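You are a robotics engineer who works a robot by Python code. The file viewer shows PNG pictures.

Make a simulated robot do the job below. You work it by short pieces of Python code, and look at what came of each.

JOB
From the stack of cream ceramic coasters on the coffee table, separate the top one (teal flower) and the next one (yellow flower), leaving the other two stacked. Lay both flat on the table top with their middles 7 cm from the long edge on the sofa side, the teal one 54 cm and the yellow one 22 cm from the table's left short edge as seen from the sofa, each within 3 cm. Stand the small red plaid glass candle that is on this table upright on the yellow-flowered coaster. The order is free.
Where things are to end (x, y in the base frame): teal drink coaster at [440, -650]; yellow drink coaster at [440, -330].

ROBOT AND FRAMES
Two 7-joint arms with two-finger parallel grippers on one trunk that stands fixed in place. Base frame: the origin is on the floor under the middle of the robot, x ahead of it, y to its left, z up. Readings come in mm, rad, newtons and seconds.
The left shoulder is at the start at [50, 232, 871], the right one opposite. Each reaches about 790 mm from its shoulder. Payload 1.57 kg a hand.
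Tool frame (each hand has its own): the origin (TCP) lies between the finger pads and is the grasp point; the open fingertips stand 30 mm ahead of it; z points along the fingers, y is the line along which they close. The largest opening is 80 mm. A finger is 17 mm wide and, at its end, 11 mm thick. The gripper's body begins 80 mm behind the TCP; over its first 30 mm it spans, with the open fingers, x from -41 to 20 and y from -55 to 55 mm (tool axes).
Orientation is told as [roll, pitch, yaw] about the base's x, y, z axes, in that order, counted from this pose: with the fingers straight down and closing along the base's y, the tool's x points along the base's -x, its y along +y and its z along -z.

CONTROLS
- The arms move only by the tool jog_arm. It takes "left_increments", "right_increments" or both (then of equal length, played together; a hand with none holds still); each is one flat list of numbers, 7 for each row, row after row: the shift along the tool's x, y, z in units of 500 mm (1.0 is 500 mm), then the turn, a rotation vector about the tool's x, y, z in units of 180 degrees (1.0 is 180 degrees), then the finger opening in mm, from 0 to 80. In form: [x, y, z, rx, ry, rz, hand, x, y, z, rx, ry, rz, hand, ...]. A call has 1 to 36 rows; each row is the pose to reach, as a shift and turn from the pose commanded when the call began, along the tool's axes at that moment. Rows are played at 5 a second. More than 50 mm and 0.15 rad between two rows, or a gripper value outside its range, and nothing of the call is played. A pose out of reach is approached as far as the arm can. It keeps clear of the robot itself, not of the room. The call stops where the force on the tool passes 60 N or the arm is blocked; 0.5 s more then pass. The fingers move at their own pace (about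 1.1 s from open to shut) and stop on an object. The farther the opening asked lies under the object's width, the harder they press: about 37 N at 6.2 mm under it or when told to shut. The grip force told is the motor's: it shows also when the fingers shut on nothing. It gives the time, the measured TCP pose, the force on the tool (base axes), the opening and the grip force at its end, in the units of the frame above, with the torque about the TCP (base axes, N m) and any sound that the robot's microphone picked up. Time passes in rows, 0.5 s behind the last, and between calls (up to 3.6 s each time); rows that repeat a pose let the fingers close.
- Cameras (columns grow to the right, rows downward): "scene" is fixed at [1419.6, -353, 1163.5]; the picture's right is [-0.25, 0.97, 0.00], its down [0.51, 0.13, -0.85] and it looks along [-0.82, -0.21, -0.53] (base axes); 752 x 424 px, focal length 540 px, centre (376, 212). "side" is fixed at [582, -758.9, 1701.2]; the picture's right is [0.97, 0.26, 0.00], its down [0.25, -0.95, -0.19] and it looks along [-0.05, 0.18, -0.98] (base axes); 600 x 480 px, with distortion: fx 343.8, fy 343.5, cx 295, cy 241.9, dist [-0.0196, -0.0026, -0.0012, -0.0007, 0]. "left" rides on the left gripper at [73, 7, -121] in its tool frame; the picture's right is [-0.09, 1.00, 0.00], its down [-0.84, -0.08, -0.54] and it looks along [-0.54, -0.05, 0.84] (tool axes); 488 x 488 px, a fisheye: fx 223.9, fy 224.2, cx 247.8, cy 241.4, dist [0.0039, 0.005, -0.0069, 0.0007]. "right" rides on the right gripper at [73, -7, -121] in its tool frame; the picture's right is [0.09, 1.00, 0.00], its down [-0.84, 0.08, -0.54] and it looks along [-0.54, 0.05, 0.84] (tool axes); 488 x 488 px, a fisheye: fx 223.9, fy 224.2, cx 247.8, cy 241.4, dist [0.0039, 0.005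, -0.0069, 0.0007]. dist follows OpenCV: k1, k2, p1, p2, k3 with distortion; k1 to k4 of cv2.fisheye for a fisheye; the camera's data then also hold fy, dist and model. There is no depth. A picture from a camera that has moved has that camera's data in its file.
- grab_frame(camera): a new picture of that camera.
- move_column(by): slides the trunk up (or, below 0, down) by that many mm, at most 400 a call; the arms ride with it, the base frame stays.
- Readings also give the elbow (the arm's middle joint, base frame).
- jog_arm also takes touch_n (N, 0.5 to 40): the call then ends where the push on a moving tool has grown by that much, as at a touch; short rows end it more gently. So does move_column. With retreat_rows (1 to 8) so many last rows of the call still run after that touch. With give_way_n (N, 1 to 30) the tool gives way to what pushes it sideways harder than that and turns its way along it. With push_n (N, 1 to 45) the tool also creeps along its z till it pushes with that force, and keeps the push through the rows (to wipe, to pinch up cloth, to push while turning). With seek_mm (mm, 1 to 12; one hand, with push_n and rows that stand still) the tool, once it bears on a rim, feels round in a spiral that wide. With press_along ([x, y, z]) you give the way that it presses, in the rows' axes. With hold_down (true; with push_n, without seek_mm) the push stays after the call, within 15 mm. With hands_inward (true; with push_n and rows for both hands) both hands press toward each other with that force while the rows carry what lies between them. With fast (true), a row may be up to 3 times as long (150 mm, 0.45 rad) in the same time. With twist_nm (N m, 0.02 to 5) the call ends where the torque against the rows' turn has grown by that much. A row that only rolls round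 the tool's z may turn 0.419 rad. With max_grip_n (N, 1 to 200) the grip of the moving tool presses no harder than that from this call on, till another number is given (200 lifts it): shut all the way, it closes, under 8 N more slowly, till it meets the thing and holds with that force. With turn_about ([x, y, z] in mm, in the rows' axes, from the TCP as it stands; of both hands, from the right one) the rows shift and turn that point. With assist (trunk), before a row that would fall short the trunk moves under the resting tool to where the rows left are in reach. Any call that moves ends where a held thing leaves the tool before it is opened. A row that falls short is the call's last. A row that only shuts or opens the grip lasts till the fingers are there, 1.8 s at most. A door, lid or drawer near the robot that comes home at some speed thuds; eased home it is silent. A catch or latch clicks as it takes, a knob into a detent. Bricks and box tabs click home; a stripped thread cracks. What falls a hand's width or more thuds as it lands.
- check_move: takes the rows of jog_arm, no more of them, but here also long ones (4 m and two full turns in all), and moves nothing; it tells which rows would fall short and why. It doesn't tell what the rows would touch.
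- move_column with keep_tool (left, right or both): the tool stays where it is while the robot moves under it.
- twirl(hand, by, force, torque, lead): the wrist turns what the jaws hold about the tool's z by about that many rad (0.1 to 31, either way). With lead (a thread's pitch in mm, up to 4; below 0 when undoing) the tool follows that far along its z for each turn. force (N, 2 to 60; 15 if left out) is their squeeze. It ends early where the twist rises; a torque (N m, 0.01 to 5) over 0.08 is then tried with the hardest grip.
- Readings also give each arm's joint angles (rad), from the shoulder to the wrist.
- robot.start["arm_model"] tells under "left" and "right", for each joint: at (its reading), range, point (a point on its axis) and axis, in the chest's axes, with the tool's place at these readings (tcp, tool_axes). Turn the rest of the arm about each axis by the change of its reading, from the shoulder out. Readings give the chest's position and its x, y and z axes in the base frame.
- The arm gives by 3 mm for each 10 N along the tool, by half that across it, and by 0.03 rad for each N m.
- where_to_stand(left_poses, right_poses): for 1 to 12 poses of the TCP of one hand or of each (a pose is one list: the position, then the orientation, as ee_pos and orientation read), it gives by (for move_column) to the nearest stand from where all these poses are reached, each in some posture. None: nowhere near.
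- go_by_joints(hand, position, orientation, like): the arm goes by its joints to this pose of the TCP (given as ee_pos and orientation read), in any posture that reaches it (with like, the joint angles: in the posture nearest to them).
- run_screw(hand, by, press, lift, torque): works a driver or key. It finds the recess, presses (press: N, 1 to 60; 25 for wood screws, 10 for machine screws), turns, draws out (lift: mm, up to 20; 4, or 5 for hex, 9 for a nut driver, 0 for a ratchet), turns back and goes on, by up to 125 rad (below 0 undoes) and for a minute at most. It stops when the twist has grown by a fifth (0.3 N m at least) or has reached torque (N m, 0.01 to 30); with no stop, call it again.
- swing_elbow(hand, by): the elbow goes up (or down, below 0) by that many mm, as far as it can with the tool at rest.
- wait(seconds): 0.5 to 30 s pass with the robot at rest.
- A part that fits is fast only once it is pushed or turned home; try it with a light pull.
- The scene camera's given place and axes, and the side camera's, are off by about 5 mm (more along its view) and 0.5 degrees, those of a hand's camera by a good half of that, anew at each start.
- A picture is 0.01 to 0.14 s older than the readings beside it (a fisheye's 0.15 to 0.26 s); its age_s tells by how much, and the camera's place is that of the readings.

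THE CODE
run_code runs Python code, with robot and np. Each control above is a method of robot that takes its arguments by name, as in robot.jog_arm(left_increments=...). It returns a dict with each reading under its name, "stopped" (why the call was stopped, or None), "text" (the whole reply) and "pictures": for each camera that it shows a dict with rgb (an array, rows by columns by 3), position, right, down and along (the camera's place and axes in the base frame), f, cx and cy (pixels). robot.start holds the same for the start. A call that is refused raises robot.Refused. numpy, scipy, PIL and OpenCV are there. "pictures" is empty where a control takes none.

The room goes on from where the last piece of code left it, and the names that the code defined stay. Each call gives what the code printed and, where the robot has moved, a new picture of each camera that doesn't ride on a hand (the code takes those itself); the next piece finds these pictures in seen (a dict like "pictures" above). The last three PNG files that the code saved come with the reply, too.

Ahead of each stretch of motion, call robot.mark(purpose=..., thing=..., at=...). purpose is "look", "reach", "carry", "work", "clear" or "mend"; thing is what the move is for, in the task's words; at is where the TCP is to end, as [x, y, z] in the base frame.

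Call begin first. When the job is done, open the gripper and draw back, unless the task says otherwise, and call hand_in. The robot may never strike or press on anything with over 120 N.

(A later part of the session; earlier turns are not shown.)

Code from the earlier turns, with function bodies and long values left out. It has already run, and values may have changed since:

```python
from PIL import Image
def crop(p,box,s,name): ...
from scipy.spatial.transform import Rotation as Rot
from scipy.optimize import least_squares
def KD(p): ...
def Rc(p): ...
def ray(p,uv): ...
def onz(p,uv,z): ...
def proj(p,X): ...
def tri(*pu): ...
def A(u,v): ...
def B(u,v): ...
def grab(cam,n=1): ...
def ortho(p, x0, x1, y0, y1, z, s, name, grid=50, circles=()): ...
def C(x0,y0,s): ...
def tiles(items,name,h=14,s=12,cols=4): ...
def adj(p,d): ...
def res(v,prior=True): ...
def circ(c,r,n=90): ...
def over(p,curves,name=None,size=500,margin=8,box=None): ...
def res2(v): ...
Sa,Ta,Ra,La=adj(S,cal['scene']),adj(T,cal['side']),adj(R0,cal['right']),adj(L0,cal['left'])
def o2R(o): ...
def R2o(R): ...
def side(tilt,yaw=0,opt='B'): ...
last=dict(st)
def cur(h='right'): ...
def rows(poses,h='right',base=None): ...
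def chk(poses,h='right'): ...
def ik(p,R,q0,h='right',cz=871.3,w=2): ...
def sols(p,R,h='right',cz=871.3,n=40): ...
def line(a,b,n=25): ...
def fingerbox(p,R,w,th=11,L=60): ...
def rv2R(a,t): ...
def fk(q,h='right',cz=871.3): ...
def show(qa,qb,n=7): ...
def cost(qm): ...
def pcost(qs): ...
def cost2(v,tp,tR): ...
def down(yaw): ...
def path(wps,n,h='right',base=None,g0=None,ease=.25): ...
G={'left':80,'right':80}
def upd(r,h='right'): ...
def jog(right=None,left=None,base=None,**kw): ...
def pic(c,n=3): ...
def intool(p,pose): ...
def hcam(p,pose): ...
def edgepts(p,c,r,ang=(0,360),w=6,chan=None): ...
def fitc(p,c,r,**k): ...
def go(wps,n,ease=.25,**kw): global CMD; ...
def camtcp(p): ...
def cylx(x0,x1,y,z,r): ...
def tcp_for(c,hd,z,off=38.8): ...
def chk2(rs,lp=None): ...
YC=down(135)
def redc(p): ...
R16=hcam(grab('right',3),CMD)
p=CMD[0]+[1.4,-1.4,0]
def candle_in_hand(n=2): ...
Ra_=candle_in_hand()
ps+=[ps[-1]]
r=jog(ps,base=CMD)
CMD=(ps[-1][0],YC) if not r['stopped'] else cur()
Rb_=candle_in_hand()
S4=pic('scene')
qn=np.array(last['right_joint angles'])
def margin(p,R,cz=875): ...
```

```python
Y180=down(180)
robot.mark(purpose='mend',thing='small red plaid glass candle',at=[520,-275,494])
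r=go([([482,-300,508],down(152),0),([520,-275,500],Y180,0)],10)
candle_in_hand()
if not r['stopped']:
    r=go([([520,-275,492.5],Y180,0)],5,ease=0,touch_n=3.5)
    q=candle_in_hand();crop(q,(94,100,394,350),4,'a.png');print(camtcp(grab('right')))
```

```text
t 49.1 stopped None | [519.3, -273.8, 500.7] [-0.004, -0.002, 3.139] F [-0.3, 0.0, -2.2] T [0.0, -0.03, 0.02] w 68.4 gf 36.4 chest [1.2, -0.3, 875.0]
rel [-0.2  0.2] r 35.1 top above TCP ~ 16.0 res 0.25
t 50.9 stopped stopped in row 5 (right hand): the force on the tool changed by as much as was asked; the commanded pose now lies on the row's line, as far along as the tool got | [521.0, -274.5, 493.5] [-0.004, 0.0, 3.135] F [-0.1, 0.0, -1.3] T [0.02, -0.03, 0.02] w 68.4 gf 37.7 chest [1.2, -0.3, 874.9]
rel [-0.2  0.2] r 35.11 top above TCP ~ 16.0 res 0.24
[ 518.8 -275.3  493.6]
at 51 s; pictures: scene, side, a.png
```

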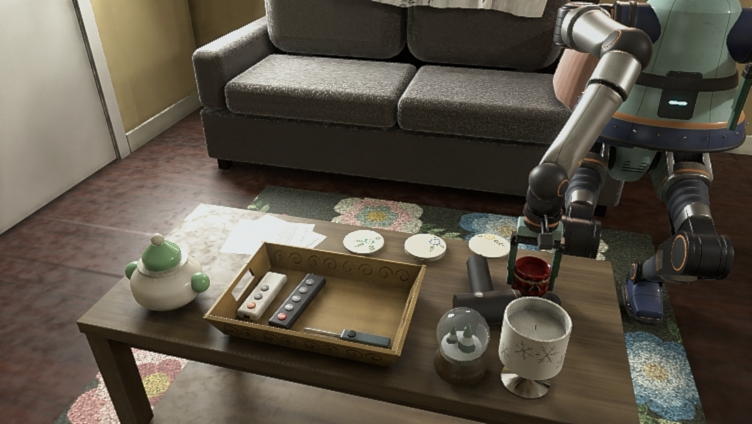

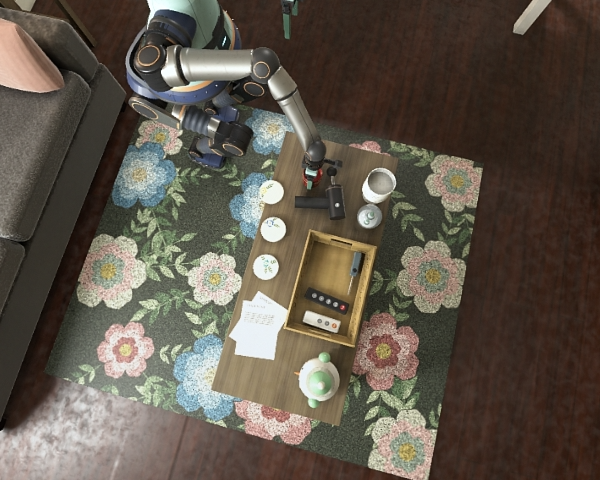

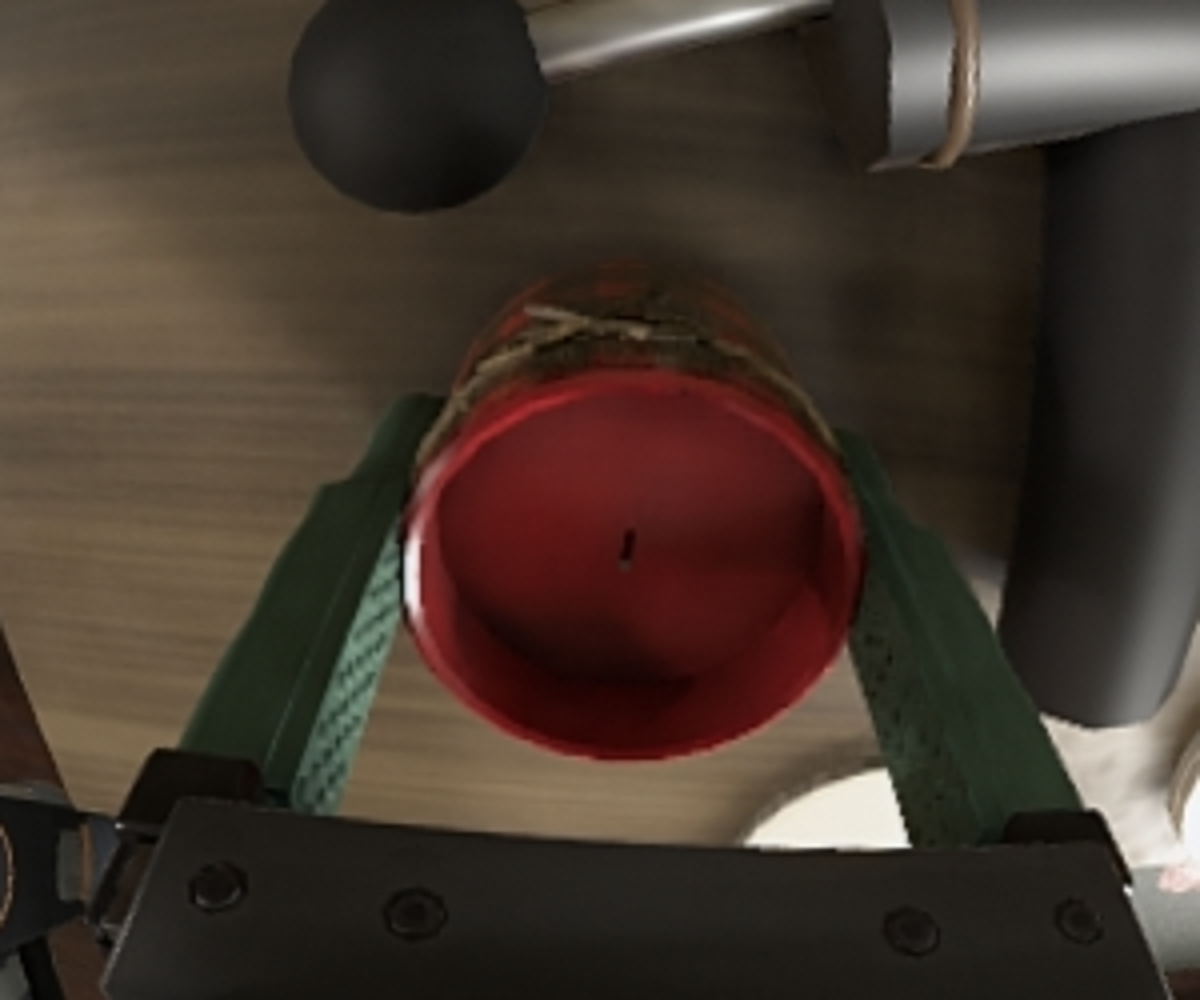

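```python
CMD=(np.array([520,-275,493.7]),Y180)
c0=np.array([383.7,-365.3]);c1=np.array([438,-326.]);u=(c1-c0)/np.linalg.norm(c1-c0);yw=180+np.degrees(np.arctan2(u[1],u[0]));YP=down(yw);print(yw)
start=c0-50*u
wp=[([500,-275,506],Y180,80),([468,-281,530],Y180,80),([400,-340,538],down(200),74),([*start,505],YP,72)]
ps=path(wp,15,base=CMD,g0=80);chk2(ps+[([*start,481.3],YP,72),([*(c1-37*u),481.3],YP,72)])
robot.mark(purpose='mend',thing='yellow flower coaster',at=[float(start[0]),float(start[1]),481.3])
r=jog([(CMD[0],Y180,80)],base=CMD)
if r['right_gripper_width']>78:
    r=go(wp,15);print(r['right_joint angles'])
    R17=hcam(grab('right',3),CMD);print(CMD[0],camtcp(grab('right')),fitc(R17,[384,-365,454.8],45.6))
    over(R17,[circ([*c0,454.8],45.6)]+fingerbox(np.array([*start,481.3]),YP,72,L=4),'a.png',size=976,box=(0,0,488,400))
```

```text
215.89539913459782
every row is in reach
t 51.4 stopped None | [521.2, -274.5, 493.7] [-0.004, 0.0, 3.135] F [0.6, -0.1, 0.6] T [0.02, -0.02, -0.03] w 79.9 gf 0.1 chest [1.1, -0.2, 875.0]
t 54.8 stopped None | [342.4, -396.0, 504.0] [-0.002, 0.002, -2.517] F [-0.7, -0.1, 0.0] T [0.02, -0.01, 0.01] w 74.1 gf 0.1 chest [1.1, -0.2, 875.0]
[1.806, -0.136, 2.424, 1.894, 1.581, 0.728, -2.281]
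[ 343.19556382 -394.61536541  505.        ] [ 341.5 -396.9  503.4] (array([ 383.49, -364.76,   45.95]), np.float64(0.12))
at 55 s; pictures: scene, side, a.png
```

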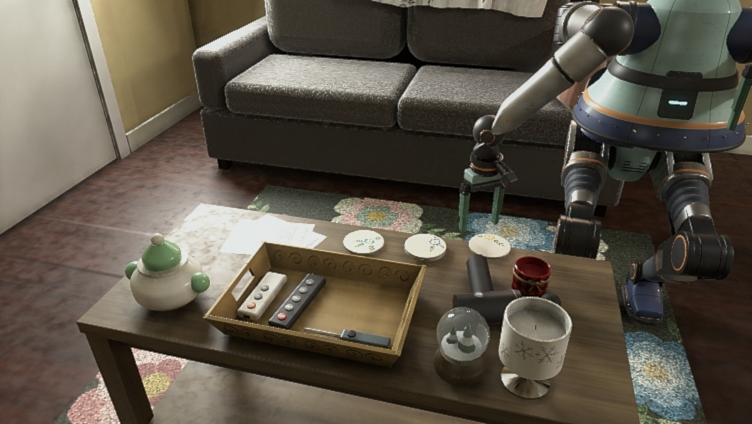

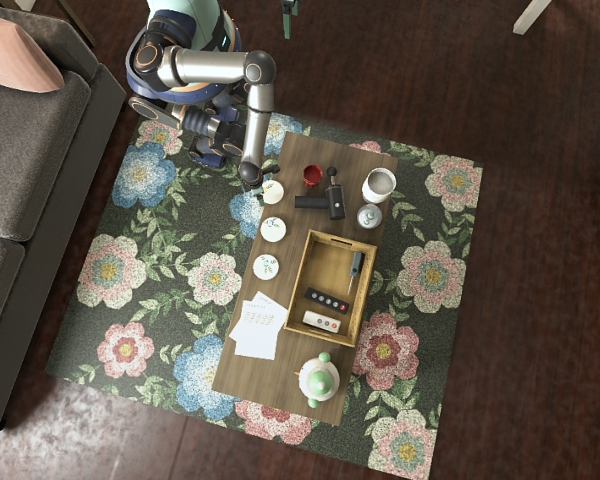

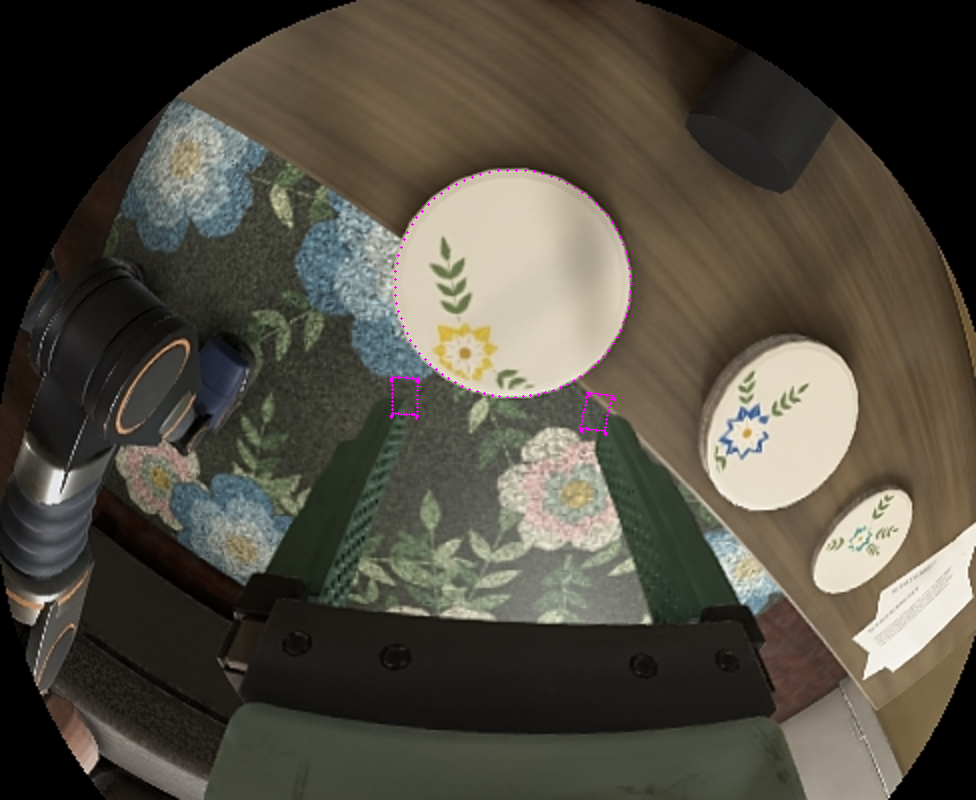

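```python
CMD=(np.array([342,-396.3,503.8]),YP);G['right']=74
s0=CMD[0][:2].copy();e1=c1-35.7*u
robot.mark(purpose='mend',thing='yellow flower coaster',at=[float(e1[0]),float(e1[1]),481.2])
r=go([([*(s0+.5*u),485],YP,74),([*(s0+5*u),481.2],YP,74),([*e1,481.2],YP,74)],23,ease=.08,touch_n=6)
R18=hcam(grab('right',3),CMD);print(CMD[0],camtcp(grab('right')),fitc(R18,[*c1,454.8],45.6),fitc(R18,[520,-275,509.5],34.7,chan=redc(R18)))
crop(R18,(0,0,488,400),2,'a.png')
```

```text
t 59.8 stopped None | [411.6, -343.9, 483.5] [0.0, -0.002, -2.519] F [-0.7, 0.6, 0.3] T [-0.02, 0.02, -0.01] w 74.2 gf 0.3 chest [-0.0, 1.5, 873.9]
[ 409.07983256 -346.93117091  481.2       ] [ 408.7 -343.7  482.2] (array([ 439.01, -324.91,   45.52]), np.float64(0.09)) (array([ 516.05, -278.1 ,   33.43]), np.float64(0.67))
at 60 s; pictures: scene, side, a.png
```

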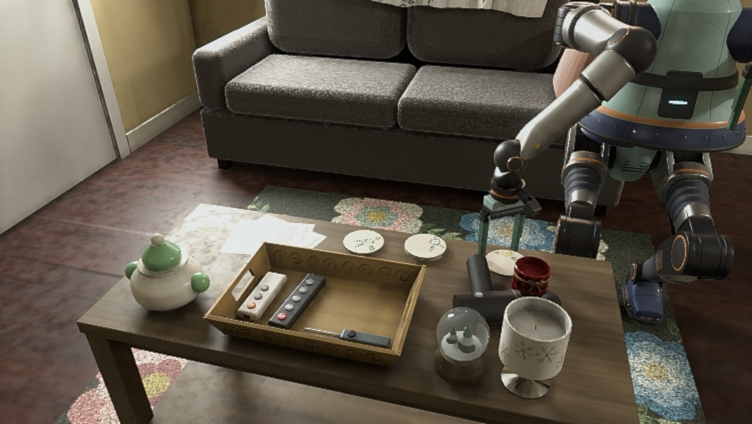

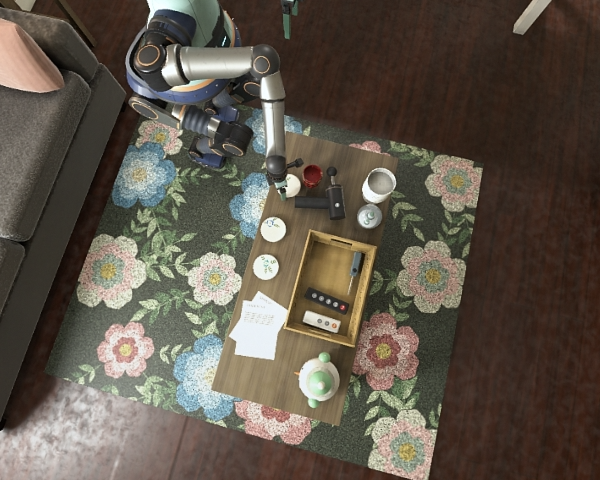

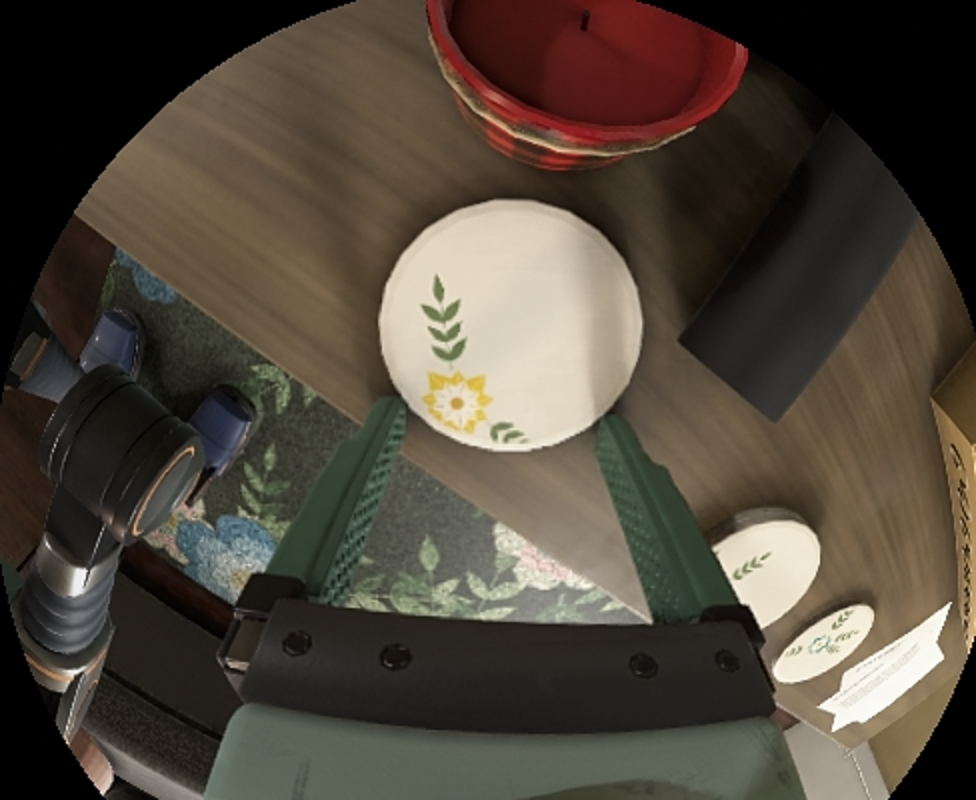

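```python
CMD=(np.array([410.2,-344.6,482.5]),YP)
wp=[([406.5,-347.3,490],YP,76),([428,-325,522],down(204),80),([474,-277,515],Y180,80)]
chk2(path(wp,10,base=CMD)+[([520,-275,494],Y180,80),([515,-278,512],Y180,80),([475,-303,514],Y180,80),([439,-324,510],Y180,80),([439,-324,500],Y180,80)])
robot.mark(purpose='reach',thing='small red plaid glass candle',at=[520,-275,494])
r=go(wp,10);print(r['right_joint angles'])
R19=hcam(grab('right',3),CMD);print(CMD[0],camtcp(grab('right')))
for z in(508,510):print(z,fitc(R19,[520,-275,z],34.7,chan=redc(R19)))
print(fitc(R19,[439,-324,454.8],45.6))
crop(R19,(0,0,488,400),2,'a.png')
```

```text
every row is in reach
t 62.2 stopped None | [475.1, -275.0, 516.0] [0.003, 0.0, -3.14] F [-0.1, -0.3, 0.4] T [-0.03, -0.03, 0.03] w 80.0 gf 0.0 chest [-0.0, 1.5, 873.7]
[1.766, -0.415, 2.433, 1.491, 1.244, 0.826, -0.866]
[ 474. -277.  515.] [ 473.7 -277.   513.6]
508 (array([ 519.27, -274.2 ,   35.27]), np.float64(0.24))
510 (array([ 519.69, -274.12,   34.74]), np.float64(0.26))
(array([ 441.21, -321.82,   46.03]), np.float64(0.24))
at 62 s; pictures: scene, side, a.png
```

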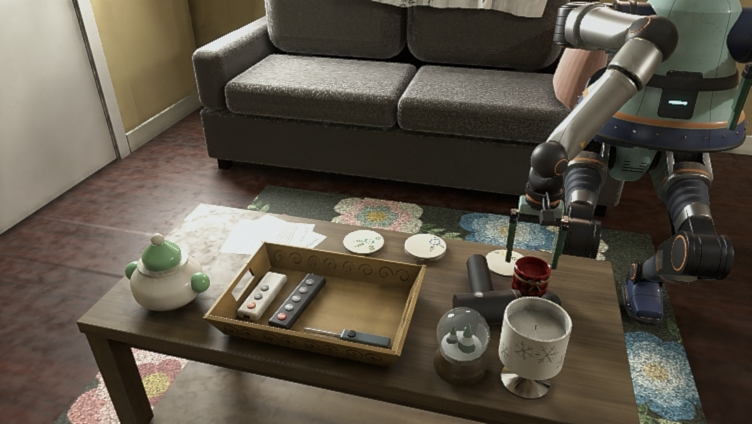

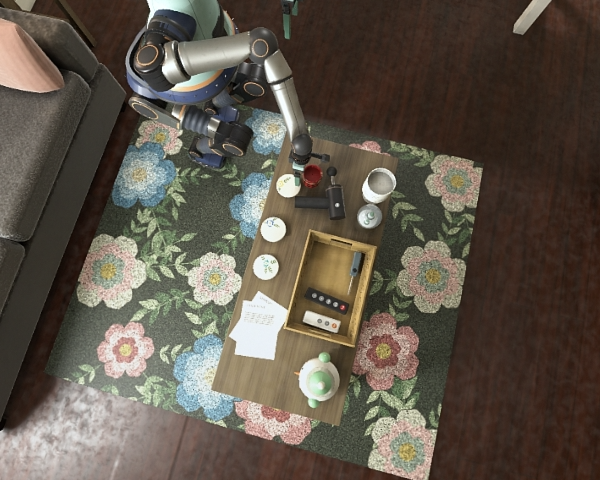

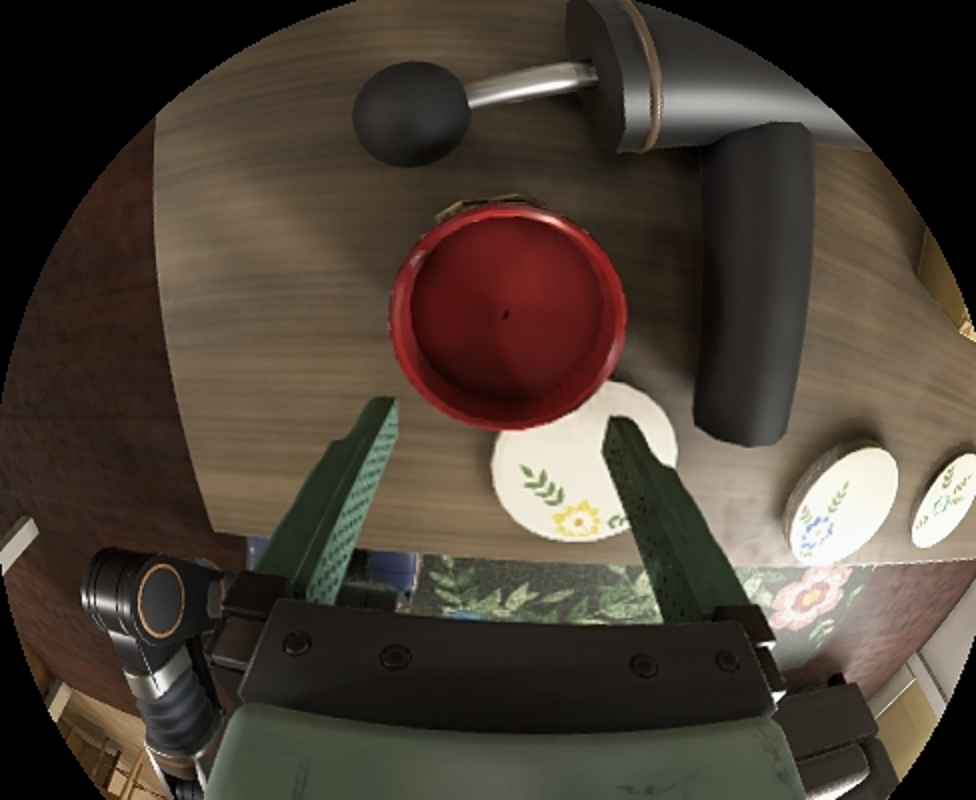

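```python
r=go([([492,-274.8,504],Y180,80),([519.6,-274.6,493],Y180,80)],11,ease=.12,touch_n=4)
q=candle_in_hand();print(camtcp(grab('right')))
if not r['stopped']:
    r=jog([(CMD[0],Y180,0)],base=CMD,max_grip_n=200)
    Ra_=candle_in_hand()
    robot.mark(purpose='carry',thing='small red plaid glass candle',at=[440,-323,499])
    r=go([([516,-277.5,514],Y180,0)],5)
    Rb_=candle_in_hand();print(r['right_joint angles'])
    Image.fromarray(np.hstack([q['rgb'][110:340,110:390] for q in(Ra_,Rb_)])).resize((1400,575),Image.BICUBIC).save('a.png')
```

```text
t 64.9 stopped None | [520.3, -274.9, 494.2] [0.003, -0.002, -3.14] F [0.1, 0.6, 0.9] T [-0.01, -0.03, 0.01] w 80.0 gf 0.1 chest [-0.0, 1.5, 873.7]
rel [0.3 0. ] r 35.21 top above TCP ~ 16.3 res 0.22
[ 518.3 -274.6  492.2]
t 65.8 stopped None | [520.3, -275.0, 494.2] [0.003, -0.002, -3.14] F [-0.3, 0.8, -0.2] T [0.0, -0.02, 0.01] w 68.2 gf 36.6 chest [-0.0, 1.5, 873.7]
rel [0.  0.2] r 35.19 top above TCP ~ 16.3 res 0.24
t 67.1 stopped None | [516.0, -277.3, 513.5] [0.003, -0.002, -3.14] F [0.0, -0.2, -2.1] T [0.02, 0.0, 0.01] w 68.2 gf 36.3 chest [0.1, 1.4, 873.7]
rel [0.1 0.1] r 35.21 top above TCP ~ 16.3 res 0.24
[1.681, -0.363, 2.356, 1.253, 1.166, 0.915, -0.709]
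at 67 s; pictures: scene, side, a.png
```

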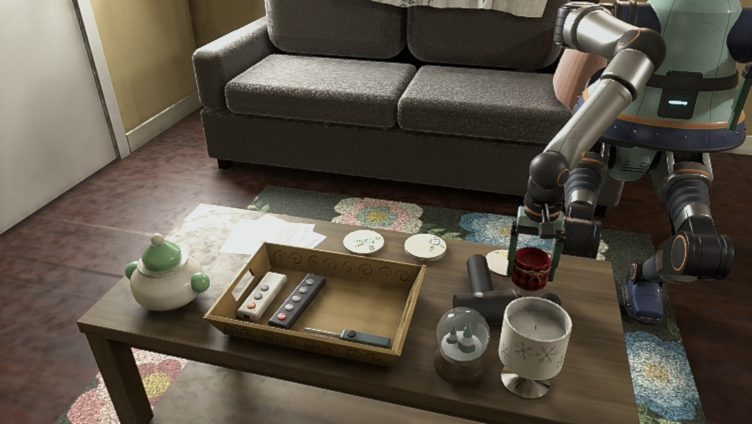

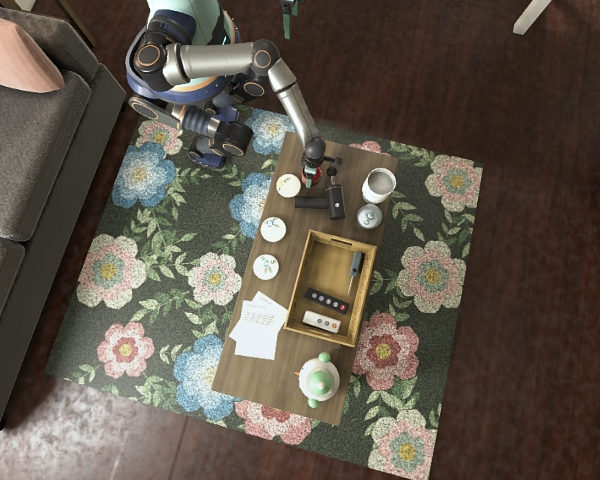

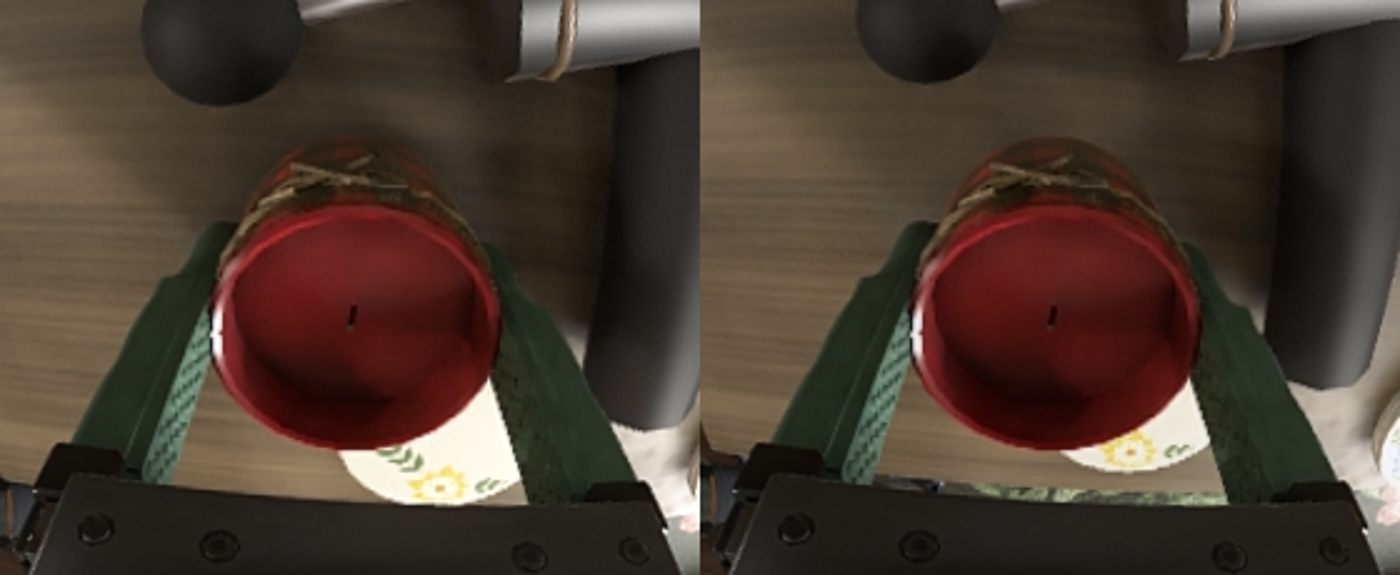

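```python
r=go([([470,-300,517],Y180,0),([443,-321,512],Y180,0),([439.5,-323.5,506],Y180,0)],11)
q=candle_in_hand();print(camtcp(grab('right')),r['right_joint angles'])
if not r['stopped']:
    r=go([([439.5,-323.5,496.5],Y180,0)],7,ease=0,touch_n=3.5)
    q=candle_in_hand();print(camtcp(grab('right')))
crop(q,(94,100,394,350),4,'a.png')
S4=pic('scene');crop(S4,(450,200,570,300),9,'c.png')
```

```text
t 69.8 stopped None | [439.4, -323.5, 505.6] [0.003, -0.002, -3.14] F [0.4, 0.4, -2.3] T [0.0, -0.01, 0.01] w 68.2 gf 36.8 chest [1.2, 0.8, 873.7]
rel [-0.2  0.2] r 35.2 top above TCP ~ 16.3 res 0.27
[ 438.9 -324.   504.9] [1.785, -0.305, 2.466, 1.606, 1.302, 0.752, -1.087]
t 71.8 stopped stopped in row 7 (right hand): the force on the tool changed by as much as was asked; the commanded pose now lies on the row's line, as far along as the tool got | [439.2, -324.4, 498.5] [0.003, -0.002, -3.14] F [-0.5, 0.0, -2.3] T [-0.01, 0.01, -0.01] w 68.2 gf 36.9 chest [1.2, 0.8, 873.7]
rel [-0.2  0.2] r 35.24 top above TCP ~ 16.4 res 0.27
[ 439.5 -323.4  498. ]
at 72 s; pictures: scene, side, a.png, c.png
```

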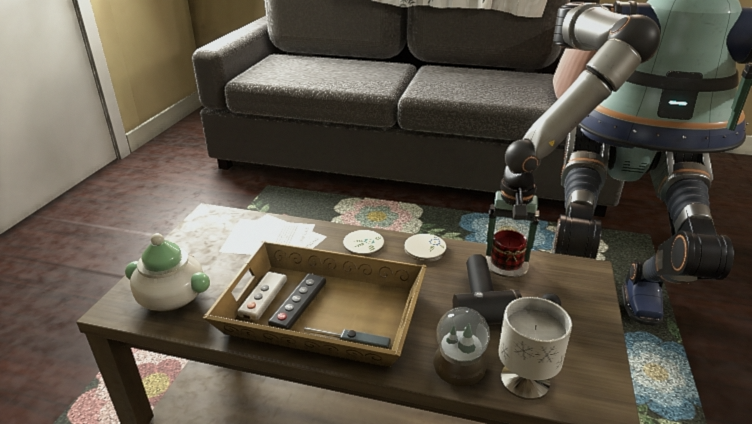

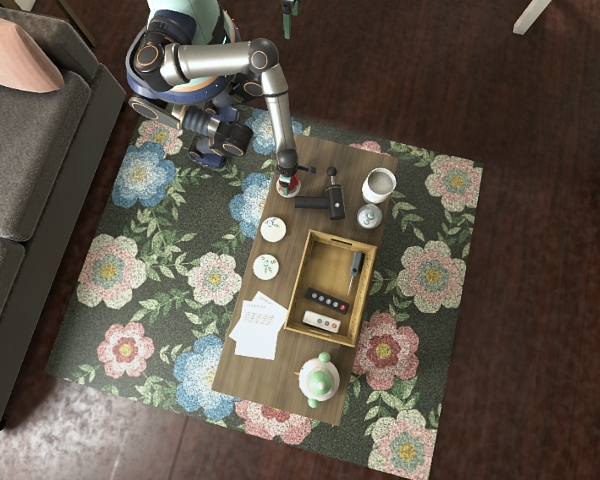

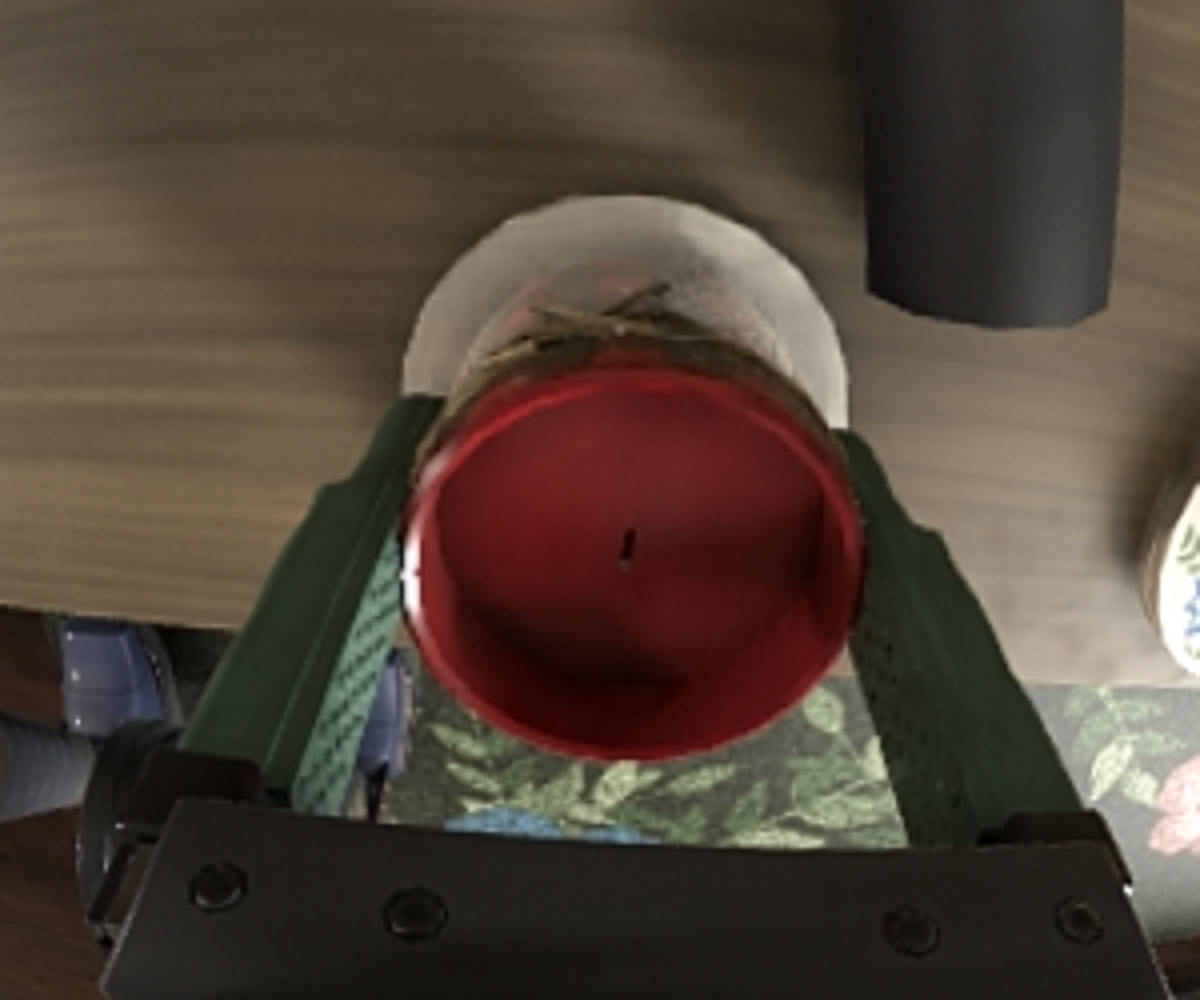

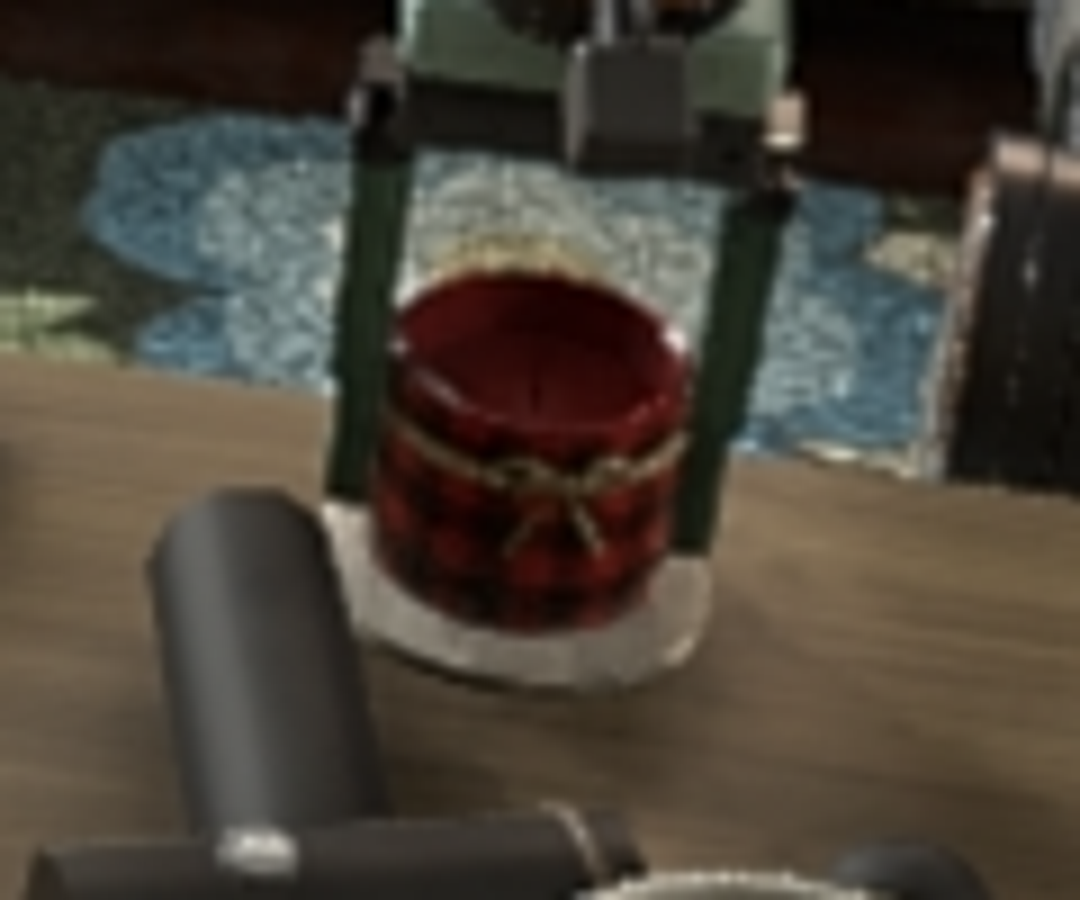

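```python
CMD=(np.array([439.5,-323.7,498.3]),Y180)
robot.mark(purpose='clear',thing='small red plaid glass candle',at=[370,-385,630])
wp=[([438,-323.7,550],Y180,80),([370,-385,630],Y180,80)]
chk2(path(wp,11,base=CMD,g0=80))
p=CMD[0]-[0,0,.5]
r=jog([(p,Y180,0),(p,Y180,80)],base=CMD);CMD=(p,Y180)
if r['right_gripper_width']>78: r=go(wp,11)
Rf=hcam(grab('right',3),CMD);Sf=pic('scene');Tf=pic('side')
print('teal',fitc(Sf,[440,-648,454.8],46),fitc(Tf,[439,-648,453.4],46.5))
print('stack',fitc(Sf,[429,-504,460.8],46),fitc(Rf,[429,-504,460.8],45.6))
print('yellow',fitc(Rf,[440,-323,454.8],45.6,ang=(180,360),w=4),'candle',fitc(Rf,[440,-323,515.5],34.7,chan=redc(Rf)))
a=ortho(Tf,300,900,-1150,-50,450,1,'t1.png',grid=100,circles=[(440,-650,30),(440,-330,30)]);b=ortho(Ta,300,900,-1150,-50,450,1,'t2.png',grid=100)
Image.fromarray(np.hstack([np.array(Image.open('t1.png')),np.array(Image.open('t2.png'))])).save('b.png')
crop(Rf,(0,0,488,340),2,'a.png');crop(Sf,(330,200,590,330),5,'c.png')
```

```text
every row is in reach
t 72.4 stopped None | [440.8, -323.7, 497.9] [0.0, 0.005, -3.141] F [0.0, 1.2, 0.4] T [-0.02, -0.01, 0.01] w 79.8 gf 0.1 chest [1.1, 0.9, 873.7]
t 75.1 stopped None | [370.0, -385.2, 631.2] [0.003, -0.001, -3.138] F [-0.4, 0.7, 0.5] T [0.0, 0.0, 0.0] w 79.8 gf 0.0 chest [1.1, 0.9, 873.7]
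teal (array([ 440.33, -646.07,   46.66]), np.float64(0.3)) (array([ 437.5 , -647.42,   46.82]), np.float64(0.4))
stack (array([ 429.7 , -504.86,   46.44]), np.float64(0.41)) (array([ 429.24, -502.54,   46.02]), np.float64(0.16))
yellow (array([ 439.01, -323.67,   45.88]), np.float64(0.14)) candle (array([ 439.53, -323.66,   34.44]), np.float64(0.27))
at 75 s; pictures: scene, side, b.png, a.png, c.png
```

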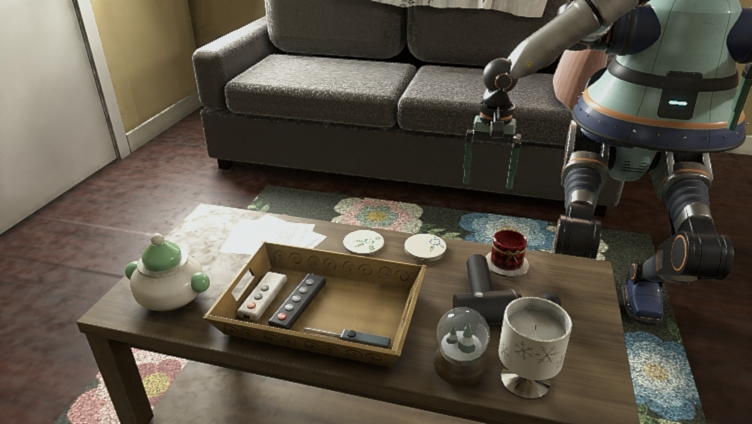

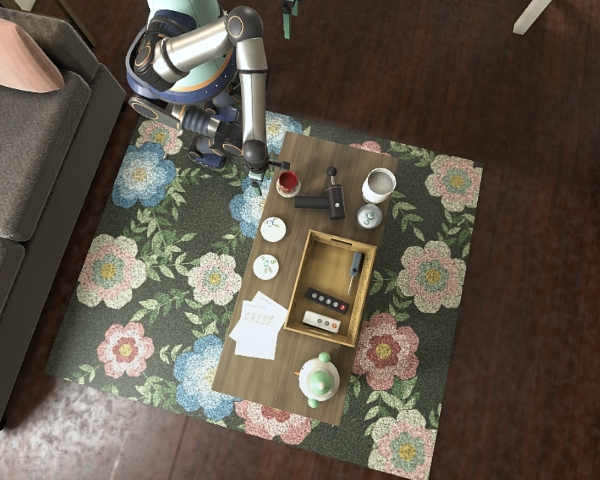

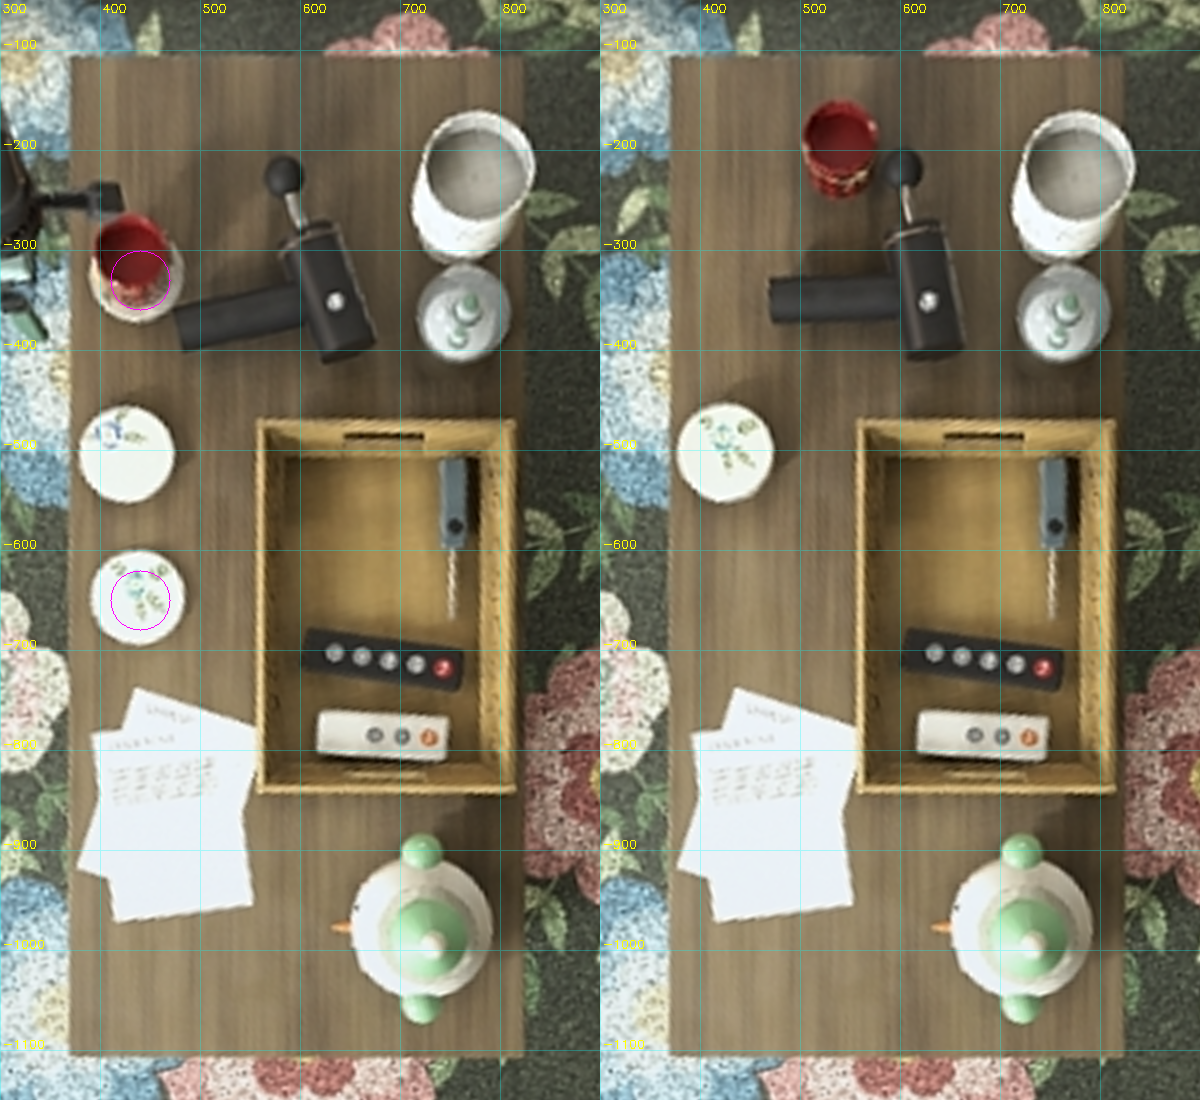

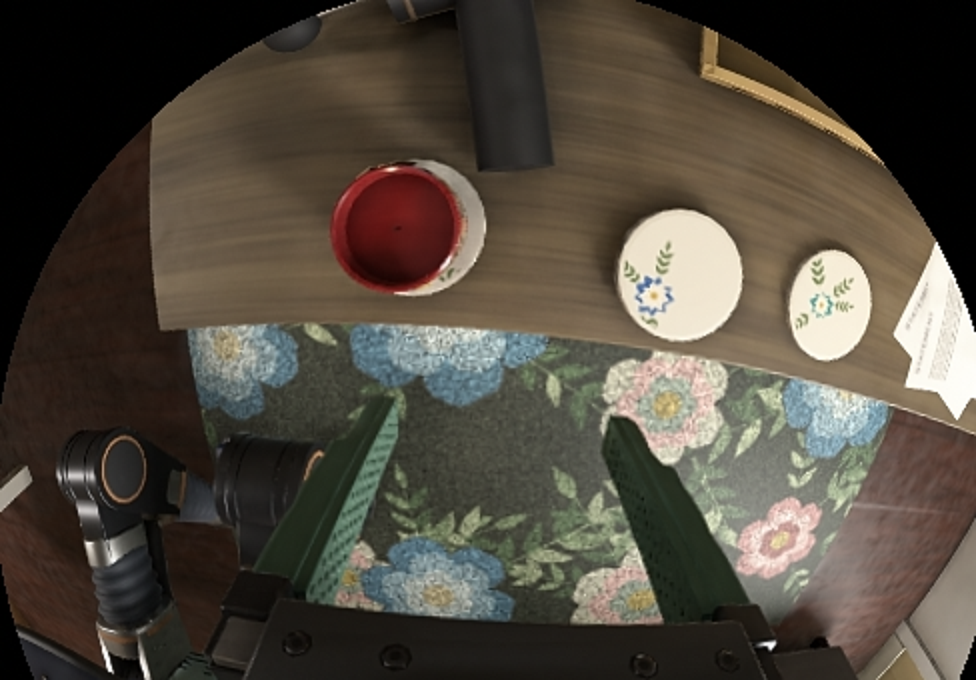

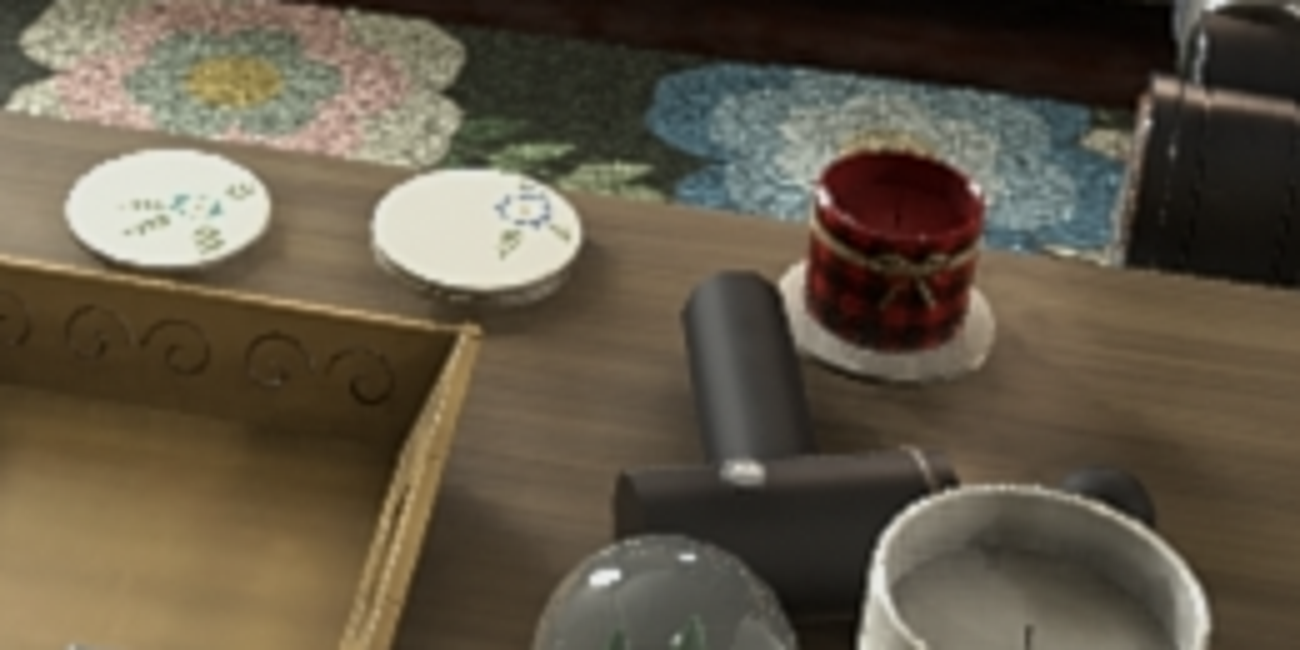

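Request:
hand_in()

```text
Handed in.
```

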